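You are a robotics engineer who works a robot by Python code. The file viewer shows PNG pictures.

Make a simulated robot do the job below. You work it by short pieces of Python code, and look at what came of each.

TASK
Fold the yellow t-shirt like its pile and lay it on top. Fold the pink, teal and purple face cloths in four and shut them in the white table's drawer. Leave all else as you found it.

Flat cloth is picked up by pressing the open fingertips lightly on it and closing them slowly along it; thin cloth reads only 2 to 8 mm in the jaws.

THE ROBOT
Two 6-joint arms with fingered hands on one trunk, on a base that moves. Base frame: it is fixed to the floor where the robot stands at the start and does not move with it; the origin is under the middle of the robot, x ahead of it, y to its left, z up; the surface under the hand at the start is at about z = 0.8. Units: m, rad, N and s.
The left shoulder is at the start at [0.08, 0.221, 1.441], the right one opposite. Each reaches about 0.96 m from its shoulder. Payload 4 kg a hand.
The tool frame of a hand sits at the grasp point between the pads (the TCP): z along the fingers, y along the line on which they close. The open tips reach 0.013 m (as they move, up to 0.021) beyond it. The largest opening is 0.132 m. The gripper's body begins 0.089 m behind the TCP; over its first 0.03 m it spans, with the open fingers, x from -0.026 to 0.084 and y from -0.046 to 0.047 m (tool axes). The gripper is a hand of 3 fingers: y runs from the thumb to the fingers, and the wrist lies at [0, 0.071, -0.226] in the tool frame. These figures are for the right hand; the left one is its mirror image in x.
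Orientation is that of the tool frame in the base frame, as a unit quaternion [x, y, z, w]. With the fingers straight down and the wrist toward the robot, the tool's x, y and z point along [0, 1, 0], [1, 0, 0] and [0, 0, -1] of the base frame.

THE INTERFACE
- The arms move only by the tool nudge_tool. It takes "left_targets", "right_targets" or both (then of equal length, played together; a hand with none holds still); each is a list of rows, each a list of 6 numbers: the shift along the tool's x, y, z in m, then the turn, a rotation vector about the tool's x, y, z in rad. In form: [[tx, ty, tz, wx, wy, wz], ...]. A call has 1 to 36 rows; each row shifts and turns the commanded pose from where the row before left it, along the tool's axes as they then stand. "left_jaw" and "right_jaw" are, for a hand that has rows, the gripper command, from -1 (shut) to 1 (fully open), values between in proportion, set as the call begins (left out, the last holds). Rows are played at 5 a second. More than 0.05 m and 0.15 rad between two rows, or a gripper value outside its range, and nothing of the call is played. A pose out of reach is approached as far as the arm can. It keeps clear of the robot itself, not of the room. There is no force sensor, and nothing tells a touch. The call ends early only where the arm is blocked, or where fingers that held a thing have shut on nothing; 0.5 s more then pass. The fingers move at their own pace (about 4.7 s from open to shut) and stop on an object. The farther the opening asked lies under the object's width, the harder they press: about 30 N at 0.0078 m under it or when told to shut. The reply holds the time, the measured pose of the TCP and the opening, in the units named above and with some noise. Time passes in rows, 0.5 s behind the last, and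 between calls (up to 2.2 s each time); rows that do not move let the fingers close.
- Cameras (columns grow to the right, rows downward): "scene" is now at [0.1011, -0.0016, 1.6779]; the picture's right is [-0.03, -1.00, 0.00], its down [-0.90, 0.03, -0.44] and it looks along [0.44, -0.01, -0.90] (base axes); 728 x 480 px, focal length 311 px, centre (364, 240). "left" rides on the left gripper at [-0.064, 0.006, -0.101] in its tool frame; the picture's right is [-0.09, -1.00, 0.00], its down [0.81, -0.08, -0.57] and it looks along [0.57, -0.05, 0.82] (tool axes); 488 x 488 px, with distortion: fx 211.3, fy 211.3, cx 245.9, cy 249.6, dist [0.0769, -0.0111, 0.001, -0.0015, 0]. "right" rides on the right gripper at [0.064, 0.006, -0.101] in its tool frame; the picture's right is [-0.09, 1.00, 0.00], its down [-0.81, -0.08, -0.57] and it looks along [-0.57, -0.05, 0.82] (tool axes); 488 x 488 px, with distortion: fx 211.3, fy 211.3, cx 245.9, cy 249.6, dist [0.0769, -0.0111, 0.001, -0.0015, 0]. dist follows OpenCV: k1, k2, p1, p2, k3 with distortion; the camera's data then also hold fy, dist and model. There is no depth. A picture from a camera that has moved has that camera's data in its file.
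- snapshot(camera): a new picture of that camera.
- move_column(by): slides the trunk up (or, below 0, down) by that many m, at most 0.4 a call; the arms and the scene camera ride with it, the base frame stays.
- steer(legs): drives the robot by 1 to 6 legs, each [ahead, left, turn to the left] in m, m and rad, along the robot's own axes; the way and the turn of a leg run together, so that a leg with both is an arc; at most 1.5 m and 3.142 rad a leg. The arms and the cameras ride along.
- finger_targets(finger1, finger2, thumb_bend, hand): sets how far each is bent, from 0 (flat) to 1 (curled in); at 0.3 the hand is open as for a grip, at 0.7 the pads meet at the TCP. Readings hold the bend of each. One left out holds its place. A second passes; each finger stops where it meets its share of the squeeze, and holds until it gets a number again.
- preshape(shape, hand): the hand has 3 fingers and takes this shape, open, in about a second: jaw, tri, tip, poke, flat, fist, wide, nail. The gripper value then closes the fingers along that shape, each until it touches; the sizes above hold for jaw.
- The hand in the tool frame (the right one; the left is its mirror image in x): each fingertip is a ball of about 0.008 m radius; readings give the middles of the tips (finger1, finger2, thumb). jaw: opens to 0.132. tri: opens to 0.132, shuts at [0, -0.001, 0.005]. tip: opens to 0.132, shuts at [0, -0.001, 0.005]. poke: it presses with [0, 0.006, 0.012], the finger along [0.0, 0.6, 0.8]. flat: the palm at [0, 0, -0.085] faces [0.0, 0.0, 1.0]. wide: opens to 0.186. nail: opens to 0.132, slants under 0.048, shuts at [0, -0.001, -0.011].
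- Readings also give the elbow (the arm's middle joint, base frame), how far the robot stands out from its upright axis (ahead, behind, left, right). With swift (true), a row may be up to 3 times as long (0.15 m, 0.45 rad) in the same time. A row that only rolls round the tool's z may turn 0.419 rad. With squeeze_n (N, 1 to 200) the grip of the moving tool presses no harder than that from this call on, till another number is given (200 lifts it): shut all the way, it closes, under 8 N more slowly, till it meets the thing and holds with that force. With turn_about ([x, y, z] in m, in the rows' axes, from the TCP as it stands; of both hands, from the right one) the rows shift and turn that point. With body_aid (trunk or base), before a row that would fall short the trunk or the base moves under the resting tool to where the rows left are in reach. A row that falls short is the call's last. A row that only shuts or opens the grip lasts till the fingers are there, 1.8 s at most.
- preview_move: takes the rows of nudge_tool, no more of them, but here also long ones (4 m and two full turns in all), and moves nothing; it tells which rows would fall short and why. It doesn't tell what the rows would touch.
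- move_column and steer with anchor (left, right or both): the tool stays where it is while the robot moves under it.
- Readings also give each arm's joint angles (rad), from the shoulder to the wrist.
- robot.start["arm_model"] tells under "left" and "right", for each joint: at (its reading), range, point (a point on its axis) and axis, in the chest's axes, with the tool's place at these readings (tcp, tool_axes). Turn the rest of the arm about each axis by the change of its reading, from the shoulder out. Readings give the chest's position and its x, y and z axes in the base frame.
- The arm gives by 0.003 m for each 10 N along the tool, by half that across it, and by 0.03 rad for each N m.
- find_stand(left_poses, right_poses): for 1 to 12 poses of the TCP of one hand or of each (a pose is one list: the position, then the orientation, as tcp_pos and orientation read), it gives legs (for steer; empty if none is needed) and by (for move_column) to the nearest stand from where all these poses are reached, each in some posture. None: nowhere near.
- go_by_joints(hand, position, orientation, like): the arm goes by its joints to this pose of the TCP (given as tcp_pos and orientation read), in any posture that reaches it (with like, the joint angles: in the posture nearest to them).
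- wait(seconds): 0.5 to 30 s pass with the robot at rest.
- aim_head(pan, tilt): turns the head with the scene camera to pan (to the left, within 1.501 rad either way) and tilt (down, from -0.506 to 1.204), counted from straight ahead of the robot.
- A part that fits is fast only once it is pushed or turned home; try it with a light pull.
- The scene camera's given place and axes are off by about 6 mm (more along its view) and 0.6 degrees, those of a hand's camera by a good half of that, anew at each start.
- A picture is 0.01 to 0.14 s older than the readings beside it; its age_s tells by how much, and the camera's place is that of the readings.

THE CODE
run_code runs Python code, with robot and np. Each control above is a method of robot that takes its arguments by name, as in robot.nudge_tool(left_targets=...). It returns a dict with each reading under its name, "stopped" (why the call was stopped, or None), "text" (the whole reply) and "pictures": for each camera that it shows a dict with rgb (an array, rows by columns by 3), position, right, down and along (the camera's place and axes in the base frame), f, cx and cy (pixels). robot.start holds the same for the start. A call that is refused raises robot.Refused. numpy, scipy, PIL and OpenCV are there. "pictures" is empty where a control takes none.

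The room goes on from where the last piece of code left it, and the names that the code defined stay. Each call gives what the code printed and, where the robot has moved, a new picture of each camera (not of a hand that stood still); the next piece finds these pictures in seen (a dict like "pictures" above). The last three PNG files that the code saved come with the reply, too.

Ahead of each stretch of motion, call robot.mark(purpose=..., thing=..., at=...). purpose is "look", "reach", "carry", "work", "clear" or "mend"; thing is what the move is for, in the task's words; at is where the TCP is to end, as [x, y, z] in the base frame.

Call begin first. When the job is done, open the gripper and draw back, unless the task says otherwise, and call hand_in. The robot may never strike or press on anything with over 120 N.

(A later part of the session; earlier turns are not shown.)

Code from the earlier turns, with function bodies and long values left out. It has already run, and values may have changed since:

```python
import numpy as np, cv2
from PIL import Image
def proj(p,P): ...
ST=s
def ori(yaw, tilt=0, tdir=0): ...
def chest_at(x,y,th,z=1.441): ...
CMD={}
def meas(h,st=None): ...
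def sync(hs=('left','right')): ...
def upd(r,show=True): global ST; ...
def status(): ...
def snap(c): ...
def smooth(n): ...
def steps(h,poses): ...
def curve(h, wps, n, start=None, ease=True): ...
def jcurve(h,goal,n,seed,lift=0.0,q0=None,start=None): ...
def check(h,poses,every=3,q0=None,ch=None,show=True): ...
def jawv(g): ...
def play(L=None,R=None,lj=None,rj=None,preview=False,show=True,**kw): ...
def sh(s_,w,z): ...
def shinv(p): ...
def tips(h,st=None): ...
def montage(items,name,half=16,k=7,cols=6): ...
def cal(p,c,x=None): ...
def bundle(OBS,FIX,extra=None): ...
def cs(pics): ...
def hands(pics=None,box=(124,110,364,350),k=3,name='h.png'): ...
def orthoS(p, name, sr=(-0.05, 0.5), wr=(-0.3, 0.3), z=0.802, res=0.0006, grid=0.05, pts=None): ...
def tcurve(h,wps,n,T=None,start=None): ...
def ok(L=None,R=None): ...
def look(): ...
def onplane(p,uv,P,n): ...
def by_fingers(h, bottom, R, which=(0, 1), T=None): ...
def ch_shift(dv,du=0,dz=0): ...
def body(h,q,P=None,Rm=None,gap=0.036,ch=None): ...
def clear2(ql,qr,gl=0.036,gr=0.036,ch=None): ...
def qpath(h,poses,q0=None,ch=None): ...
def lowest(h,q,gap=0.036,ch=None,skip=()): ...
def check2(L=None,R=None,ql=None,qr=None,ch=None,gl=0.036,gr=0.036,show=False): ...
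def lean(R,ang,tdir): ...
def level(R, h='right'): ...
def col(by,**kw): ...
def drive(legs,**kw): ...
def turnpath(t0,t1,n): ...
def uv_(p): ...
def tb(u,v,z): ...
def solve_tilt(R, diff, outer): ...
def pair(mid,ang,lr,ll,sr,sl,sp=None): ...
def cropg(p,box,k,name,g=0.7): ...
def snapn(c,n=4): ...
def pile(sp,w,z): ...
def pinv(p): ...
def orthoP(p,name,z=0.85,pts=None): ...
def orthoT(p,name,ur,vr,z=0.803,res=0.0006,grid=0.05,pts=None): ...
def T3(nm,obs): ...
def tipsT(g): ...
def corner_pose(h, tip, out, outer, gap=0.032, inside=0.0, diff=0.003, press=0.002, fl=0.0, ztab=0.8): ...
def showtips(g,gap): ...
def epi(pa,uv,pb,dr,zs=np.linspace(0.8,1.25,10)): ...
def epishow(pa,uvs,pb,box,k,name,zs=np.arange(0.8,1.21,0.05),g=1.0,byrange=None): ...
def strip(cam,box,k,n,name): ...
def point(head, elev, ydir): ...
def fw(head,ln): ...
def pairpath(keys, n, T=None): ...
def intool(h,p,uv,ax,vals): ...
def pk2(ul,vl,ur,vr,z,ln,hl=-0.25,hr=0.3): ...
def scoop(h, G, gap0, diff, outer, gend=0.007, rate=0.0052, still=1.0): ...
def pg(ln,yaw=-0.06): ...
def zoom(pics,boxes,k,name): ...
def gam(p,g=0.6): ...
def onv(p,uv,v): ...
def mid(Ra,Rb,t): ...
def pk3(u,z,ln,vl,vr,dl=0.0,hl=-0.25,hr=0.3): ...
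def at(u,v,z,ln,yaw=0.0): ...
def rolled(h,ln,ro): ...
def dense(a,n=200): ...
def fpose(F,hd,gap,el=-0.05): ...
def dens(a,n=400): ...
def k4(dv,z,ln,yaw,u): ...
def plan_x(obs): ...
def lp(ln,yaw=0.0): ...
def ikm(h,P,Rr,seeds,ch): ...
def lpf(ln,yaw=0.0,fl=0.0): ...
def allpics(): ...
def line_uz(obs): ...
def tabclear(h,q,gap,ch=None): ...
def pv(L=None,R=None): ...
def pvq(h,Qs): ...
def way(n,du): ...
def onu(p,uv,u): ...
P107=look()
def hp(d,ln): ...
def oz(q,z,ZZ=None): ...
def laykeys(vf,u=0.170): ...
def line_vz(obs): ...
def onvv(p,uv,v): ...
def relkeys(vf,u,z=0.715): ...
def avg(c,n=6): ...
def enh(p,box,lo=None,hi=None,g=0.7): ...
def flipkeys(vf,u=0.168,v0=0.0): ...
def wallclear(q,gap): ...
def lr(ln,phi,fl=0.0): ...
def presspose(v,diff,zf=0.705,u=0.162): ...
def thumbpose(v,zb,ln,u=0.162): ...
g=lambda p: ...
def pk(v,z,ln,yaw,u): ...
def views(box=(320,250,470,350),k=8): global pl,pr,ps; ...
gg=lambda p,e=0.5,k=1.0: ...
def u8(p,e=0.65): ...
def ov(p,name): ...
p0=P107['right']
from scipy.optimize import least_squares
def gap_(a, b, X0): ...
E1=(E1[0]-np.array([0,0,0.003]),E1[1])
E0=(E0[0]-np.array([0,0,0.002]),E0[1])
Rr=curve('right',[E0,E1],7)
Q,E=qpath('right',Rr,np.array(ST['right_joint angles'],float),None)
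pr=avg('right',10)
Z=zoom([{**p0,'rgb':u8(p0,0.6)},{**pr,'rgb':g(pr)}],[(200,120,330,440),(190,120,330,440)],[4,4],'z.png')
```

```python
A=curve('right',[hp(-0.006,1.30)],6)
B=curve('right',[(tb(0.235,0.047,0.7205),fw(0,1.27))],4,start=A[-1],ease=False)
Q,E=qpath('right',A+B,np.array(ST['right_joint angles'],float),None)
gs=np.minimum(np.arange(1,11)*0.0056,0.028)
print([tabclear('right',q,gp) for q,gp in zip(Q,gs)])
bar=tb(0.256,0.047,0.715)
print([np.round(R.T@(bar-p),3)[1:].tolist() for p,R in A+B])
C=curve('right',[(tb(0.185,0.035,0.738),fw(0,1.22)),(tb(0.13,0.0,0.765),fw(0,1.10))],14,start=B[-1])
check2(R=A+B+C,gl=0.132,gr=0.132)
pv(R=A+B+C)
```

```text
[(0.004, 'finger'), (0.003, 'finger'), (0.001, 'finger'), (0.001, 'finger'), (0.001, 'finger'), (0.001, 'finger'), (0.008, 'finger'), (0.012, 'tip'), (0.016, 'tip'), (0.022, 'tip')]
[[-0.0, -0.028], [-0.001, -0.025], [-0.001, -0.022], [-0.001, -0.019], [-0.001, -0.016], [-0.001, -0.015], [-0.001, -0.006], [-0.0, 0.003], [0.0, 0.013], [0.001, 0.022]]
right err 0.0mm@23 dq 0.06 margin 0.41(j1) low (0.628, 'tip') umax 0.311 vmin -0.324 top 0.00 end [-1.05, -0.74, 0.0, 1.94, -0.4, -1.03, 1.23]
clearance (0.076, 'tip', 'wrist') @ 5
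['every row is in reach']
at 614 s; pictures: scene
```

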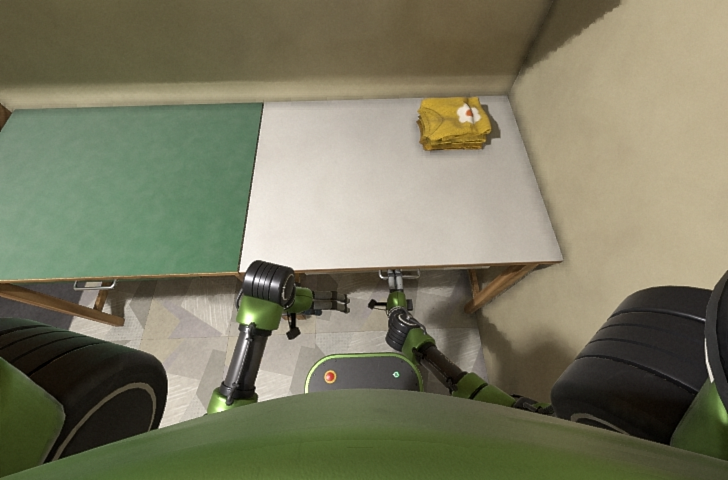

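```python
a=hp(-0.005,1.35);a=(a[0]-np.array([0,0,0.0015]),a[1])
A=curve('right',[a],6)
B=curve('right',[(tb(0.205,0.047,0.7245),fw(0,1.30))],6,start=A[-1])
Q,E=qpath('right',A+B,np.array(ST['right_joint angles'],float),None)
print([tabclear('right',q,gp)[0] for q,gp in zip(Q,np.minimum(np.arange(1,13)*0.0056,0.027))])
print([np.round(R.T@(bar-p),3)[1:].tolist() for p,R in A+B])
C=curve('right',[(tb(0.12,0.0,0.76),fw(0,1.12))],18,start=B[-1])
robot.mark(purpose='clear',thing="white table's drawer",at=[float(x) for x in C[-1][0]])
r=play(R=A+B,rj=0.027)
if not r.get('stopped') and ST['right_finger_gap']>0.02:
    L=curve('left',[pk(0.245,0.885,0.75,0.0,0.115)],10)
    Q,E=qpath('right',C,np.array(ST['right_joint angles'],float),None)
    print([tabclear('right',q,gp)[0] for q,gp in zip(Q,0.027+np.arange(1,19)*0.0058)])
    check2(L=L,R=C,gl=0.132,gr=0.132)
```

```text
[0.004, 0.003, 0.003, 0.004, 0.005, 0.005, 0.009, 0.015, 0.023, 0.032, 0.039, 0.041]
[[-0.0, -0.028], [-0.0, -0.025], [0.0, -0.022], [0.0, -0.018], [0.001, -0.015], [0.001, -0.014], [0.001, -0.009], [0.001, 0.004], [0.002, 0.019], [0.003, 0.033], [0.004, 0.047], [0.004, 0.052]]
left p [0.1079 0.2348 0.864 ] dp(mm) [ 2.   0.2 -1. ] drot [-0.003 -0.001  0.002] gap 0.0799 q [-0.27, -0.47, 0.0, 2.27, 0.0, -1.8, -1.3]
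right p [0.2015 0.0632 0.7236] dp(mm) [ 1.1 -0.6 -0.9] drot [-0.003 -0.006 -0.004] gap 0.0266 q [-0.97, -0.49, 0.0, 1.58, -0.69, -0.84, 1.37]
t 617.4 base [-0.1671, 0.1377, 0.079] chest z 1.3927
[0.041, 0.039, 0.041, 0.044, 0.048, 0.051, 0.056, 0.06, 0.064, 0.068, 0.072, 0.076, 0.08, 0.084, 0.089, 0.093, 0.094, 0.094]
left err 0.0mm@2 dq 0.02 margin 0.18(j5) low (0.806, 'tip') umax 0.183 vmin 0.158 top 0.00 end [-0.13, -0.5, 0.0, 2.33, 0.05, -1.83, -1.43]
right err 0.0mm@17 dq 0.04 margin 0.41(j1) low (0.644, 'tip') umax 0.237 vmin -0.341 top 0.00 end [-1.22, -0.74, 0.0, 1.91, -0.45, -1.06, 1.42]
clearance (0.104, 'tip', 'wrist') @ 0
at 617 s; pictures: scene, right
```

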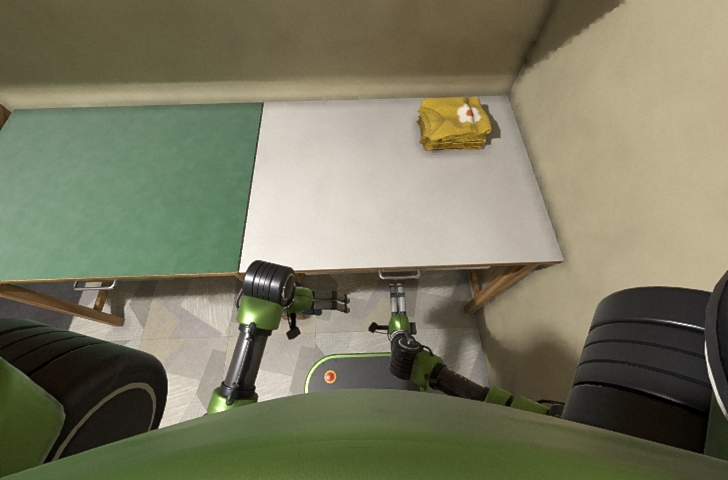

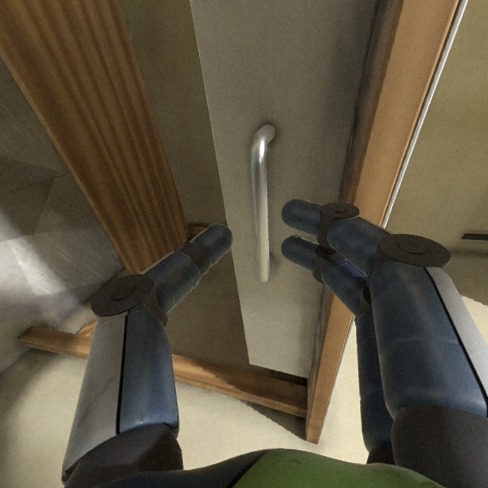

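```python
pr=avg('right',8)
Z=zoom([{**pr,'rgb':g(pr)}],[(220,330,320,390)],[8],'z.png')
pred={d:np.ravel(proj(pr,tb(0.287-d,-0.2628,0.6725))) for d in (0,0.003,0.006)}
print({d:np.round((x-[220,330]+.5)*8) for d,x in pred.items()})
robot.mark(purpose='clear',thing="white table's drawer",at=[float(x) for x in C[-1][0]])
r=play(L=[CMD['left']],R=C,lj=0.132,rj=0.132)
ps=avg('scene',10);pl=avg('left',6)
Image.fromarray(np.clip(ps['rgb'],0,255).astype(np.uint8)).resize((1456,960),Image.BICUBIC).save('s.png')
Image.fromarray(cv2.resize(np.clip(ps['rgb'],0,255).astype(np.uint8)[80:170,400:520],None,fx=9,fy=9,interpolation=cv2.INTER_CUBIC)).save('l.png')
```

```text
{0: array([239., 266.]), 0.003: array([235., 281.]), 0.006: array([231., 295.])}
left p [0.1078 0.2345 0.8641] dp(mm) [ 1.9 -0.1 -0.9] drot [-0.003 -0.002  0.001] gap 0.1307 q [-0.27, -0.47, 0.0, 2.27, 0.0, -1.8, -1.3]
right p [0.1208 0.0101 0.7588] dp(mm) [ 1.2  0.2 -1.2] drot [ 0.    -0.005 -0.003] gap 0.1318 q [-1.27, -0.74, 0.0, 1.9, -0.47, -1.08, 1.48]
t 621.3 base [-0.167, 0.1377, 0.079] chest z 1.3927
at 621 s; pictures: scene, right, left, z.png, s.png, l.png
```

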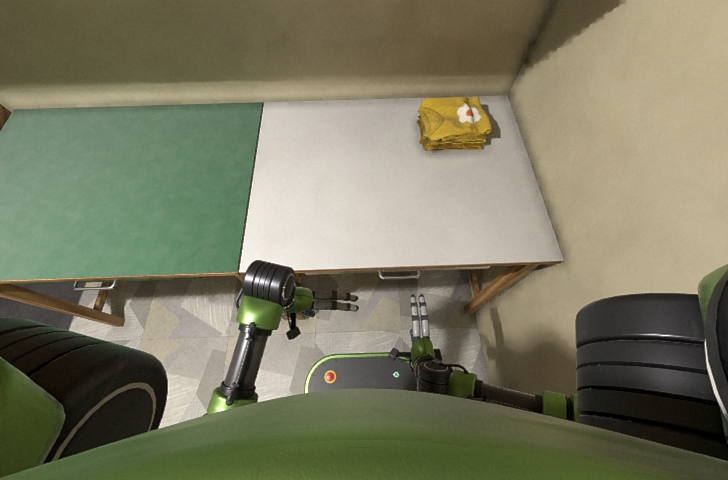

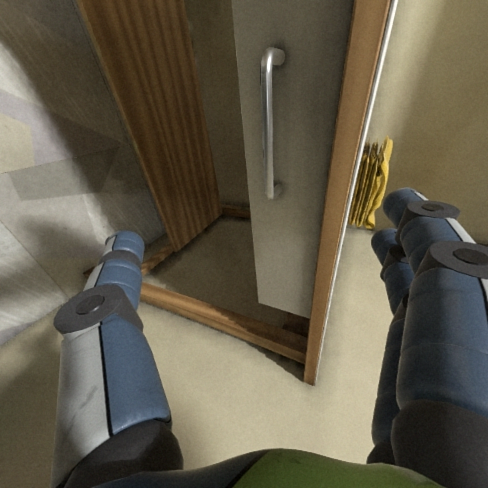

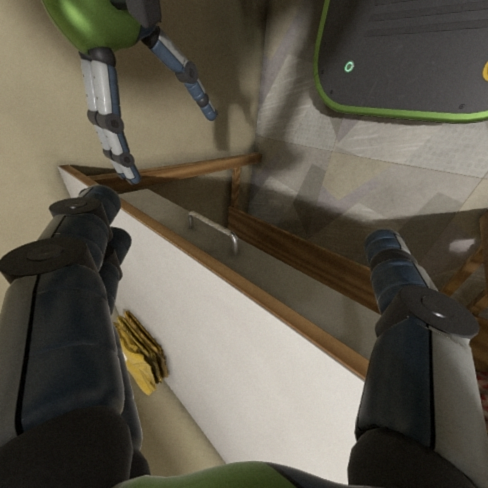

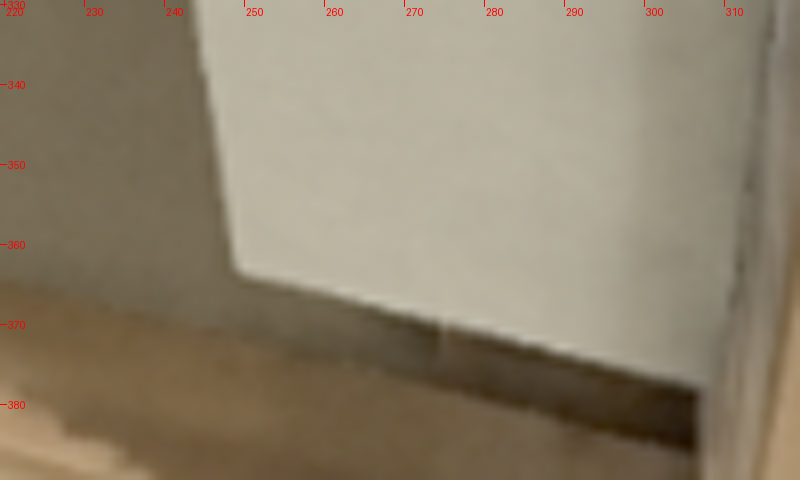

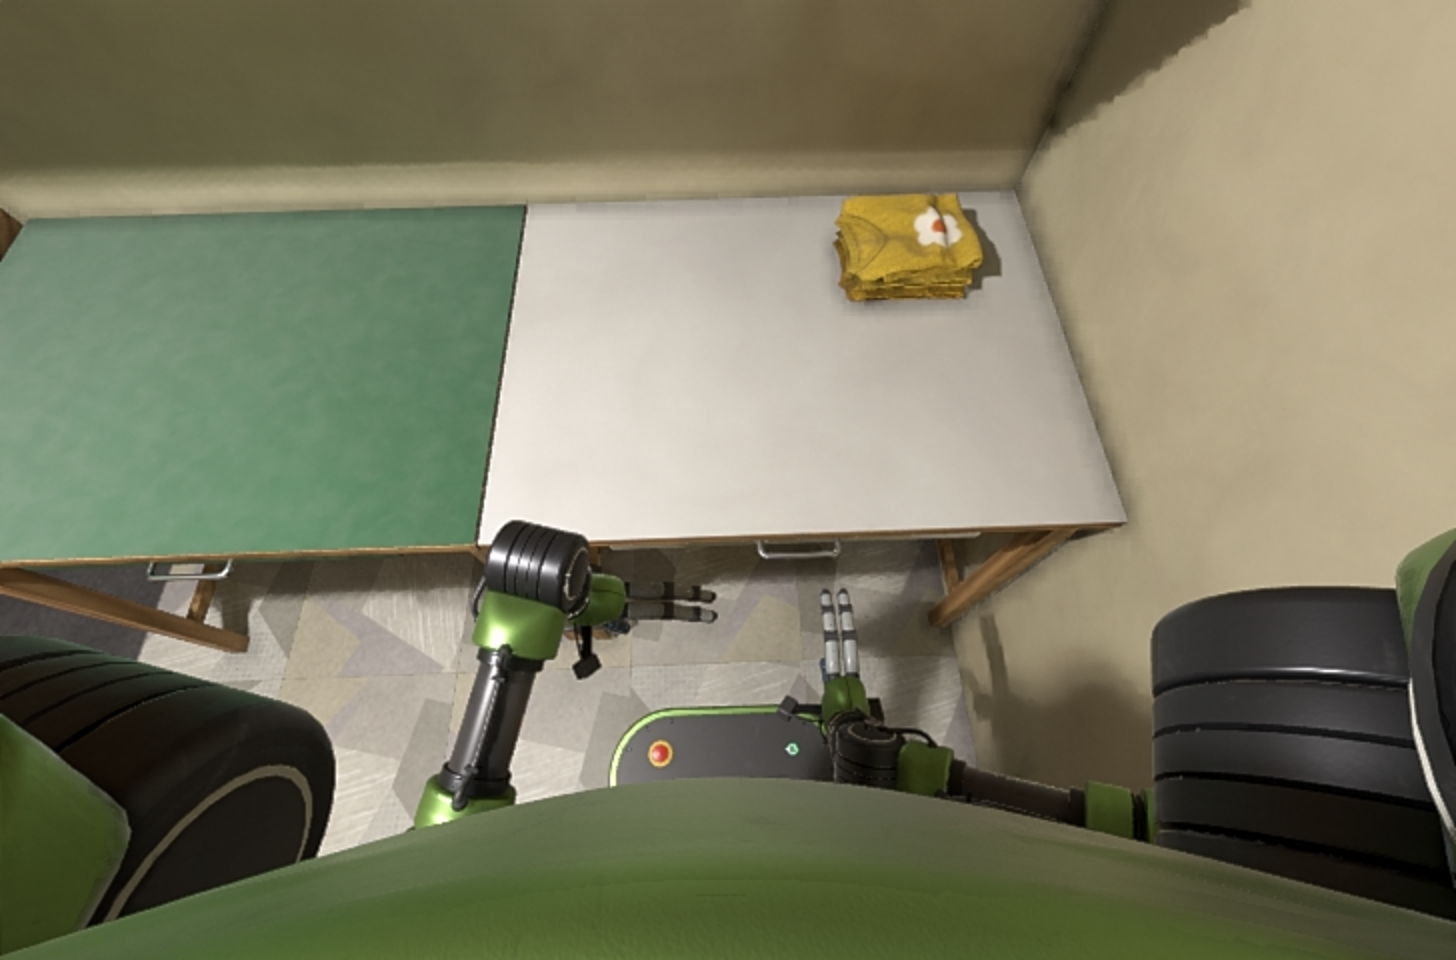

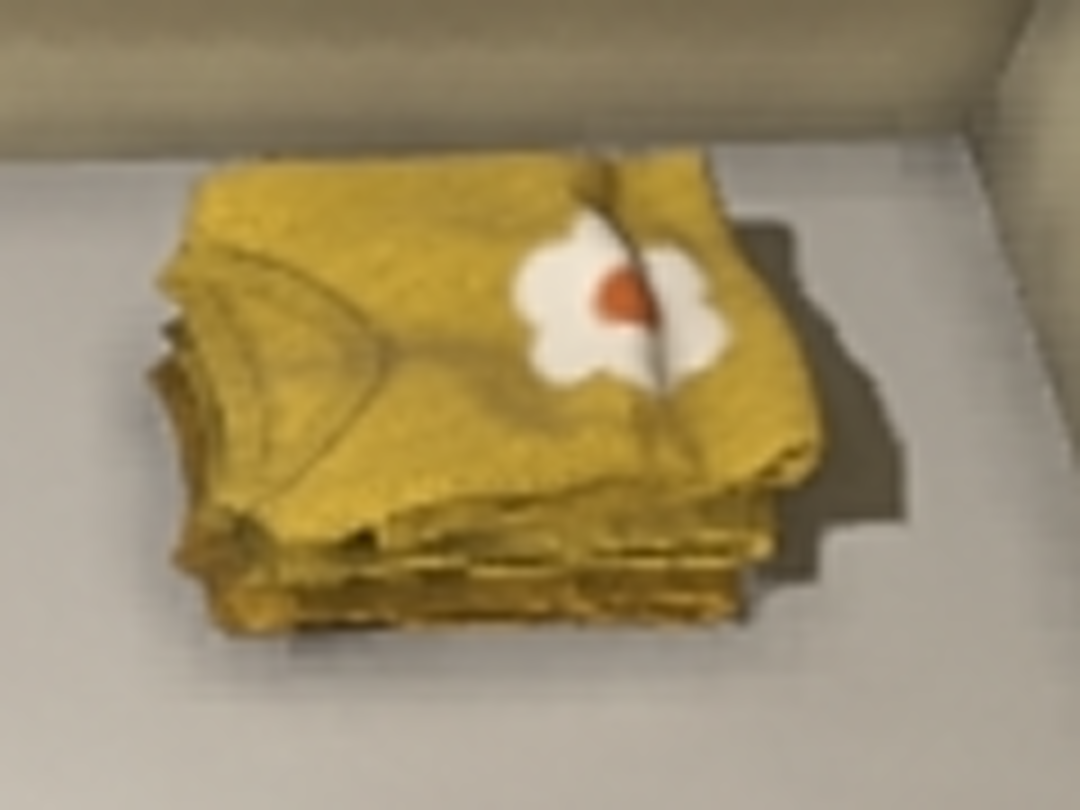

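Request:
hand_in()

```text
Handed in.
```

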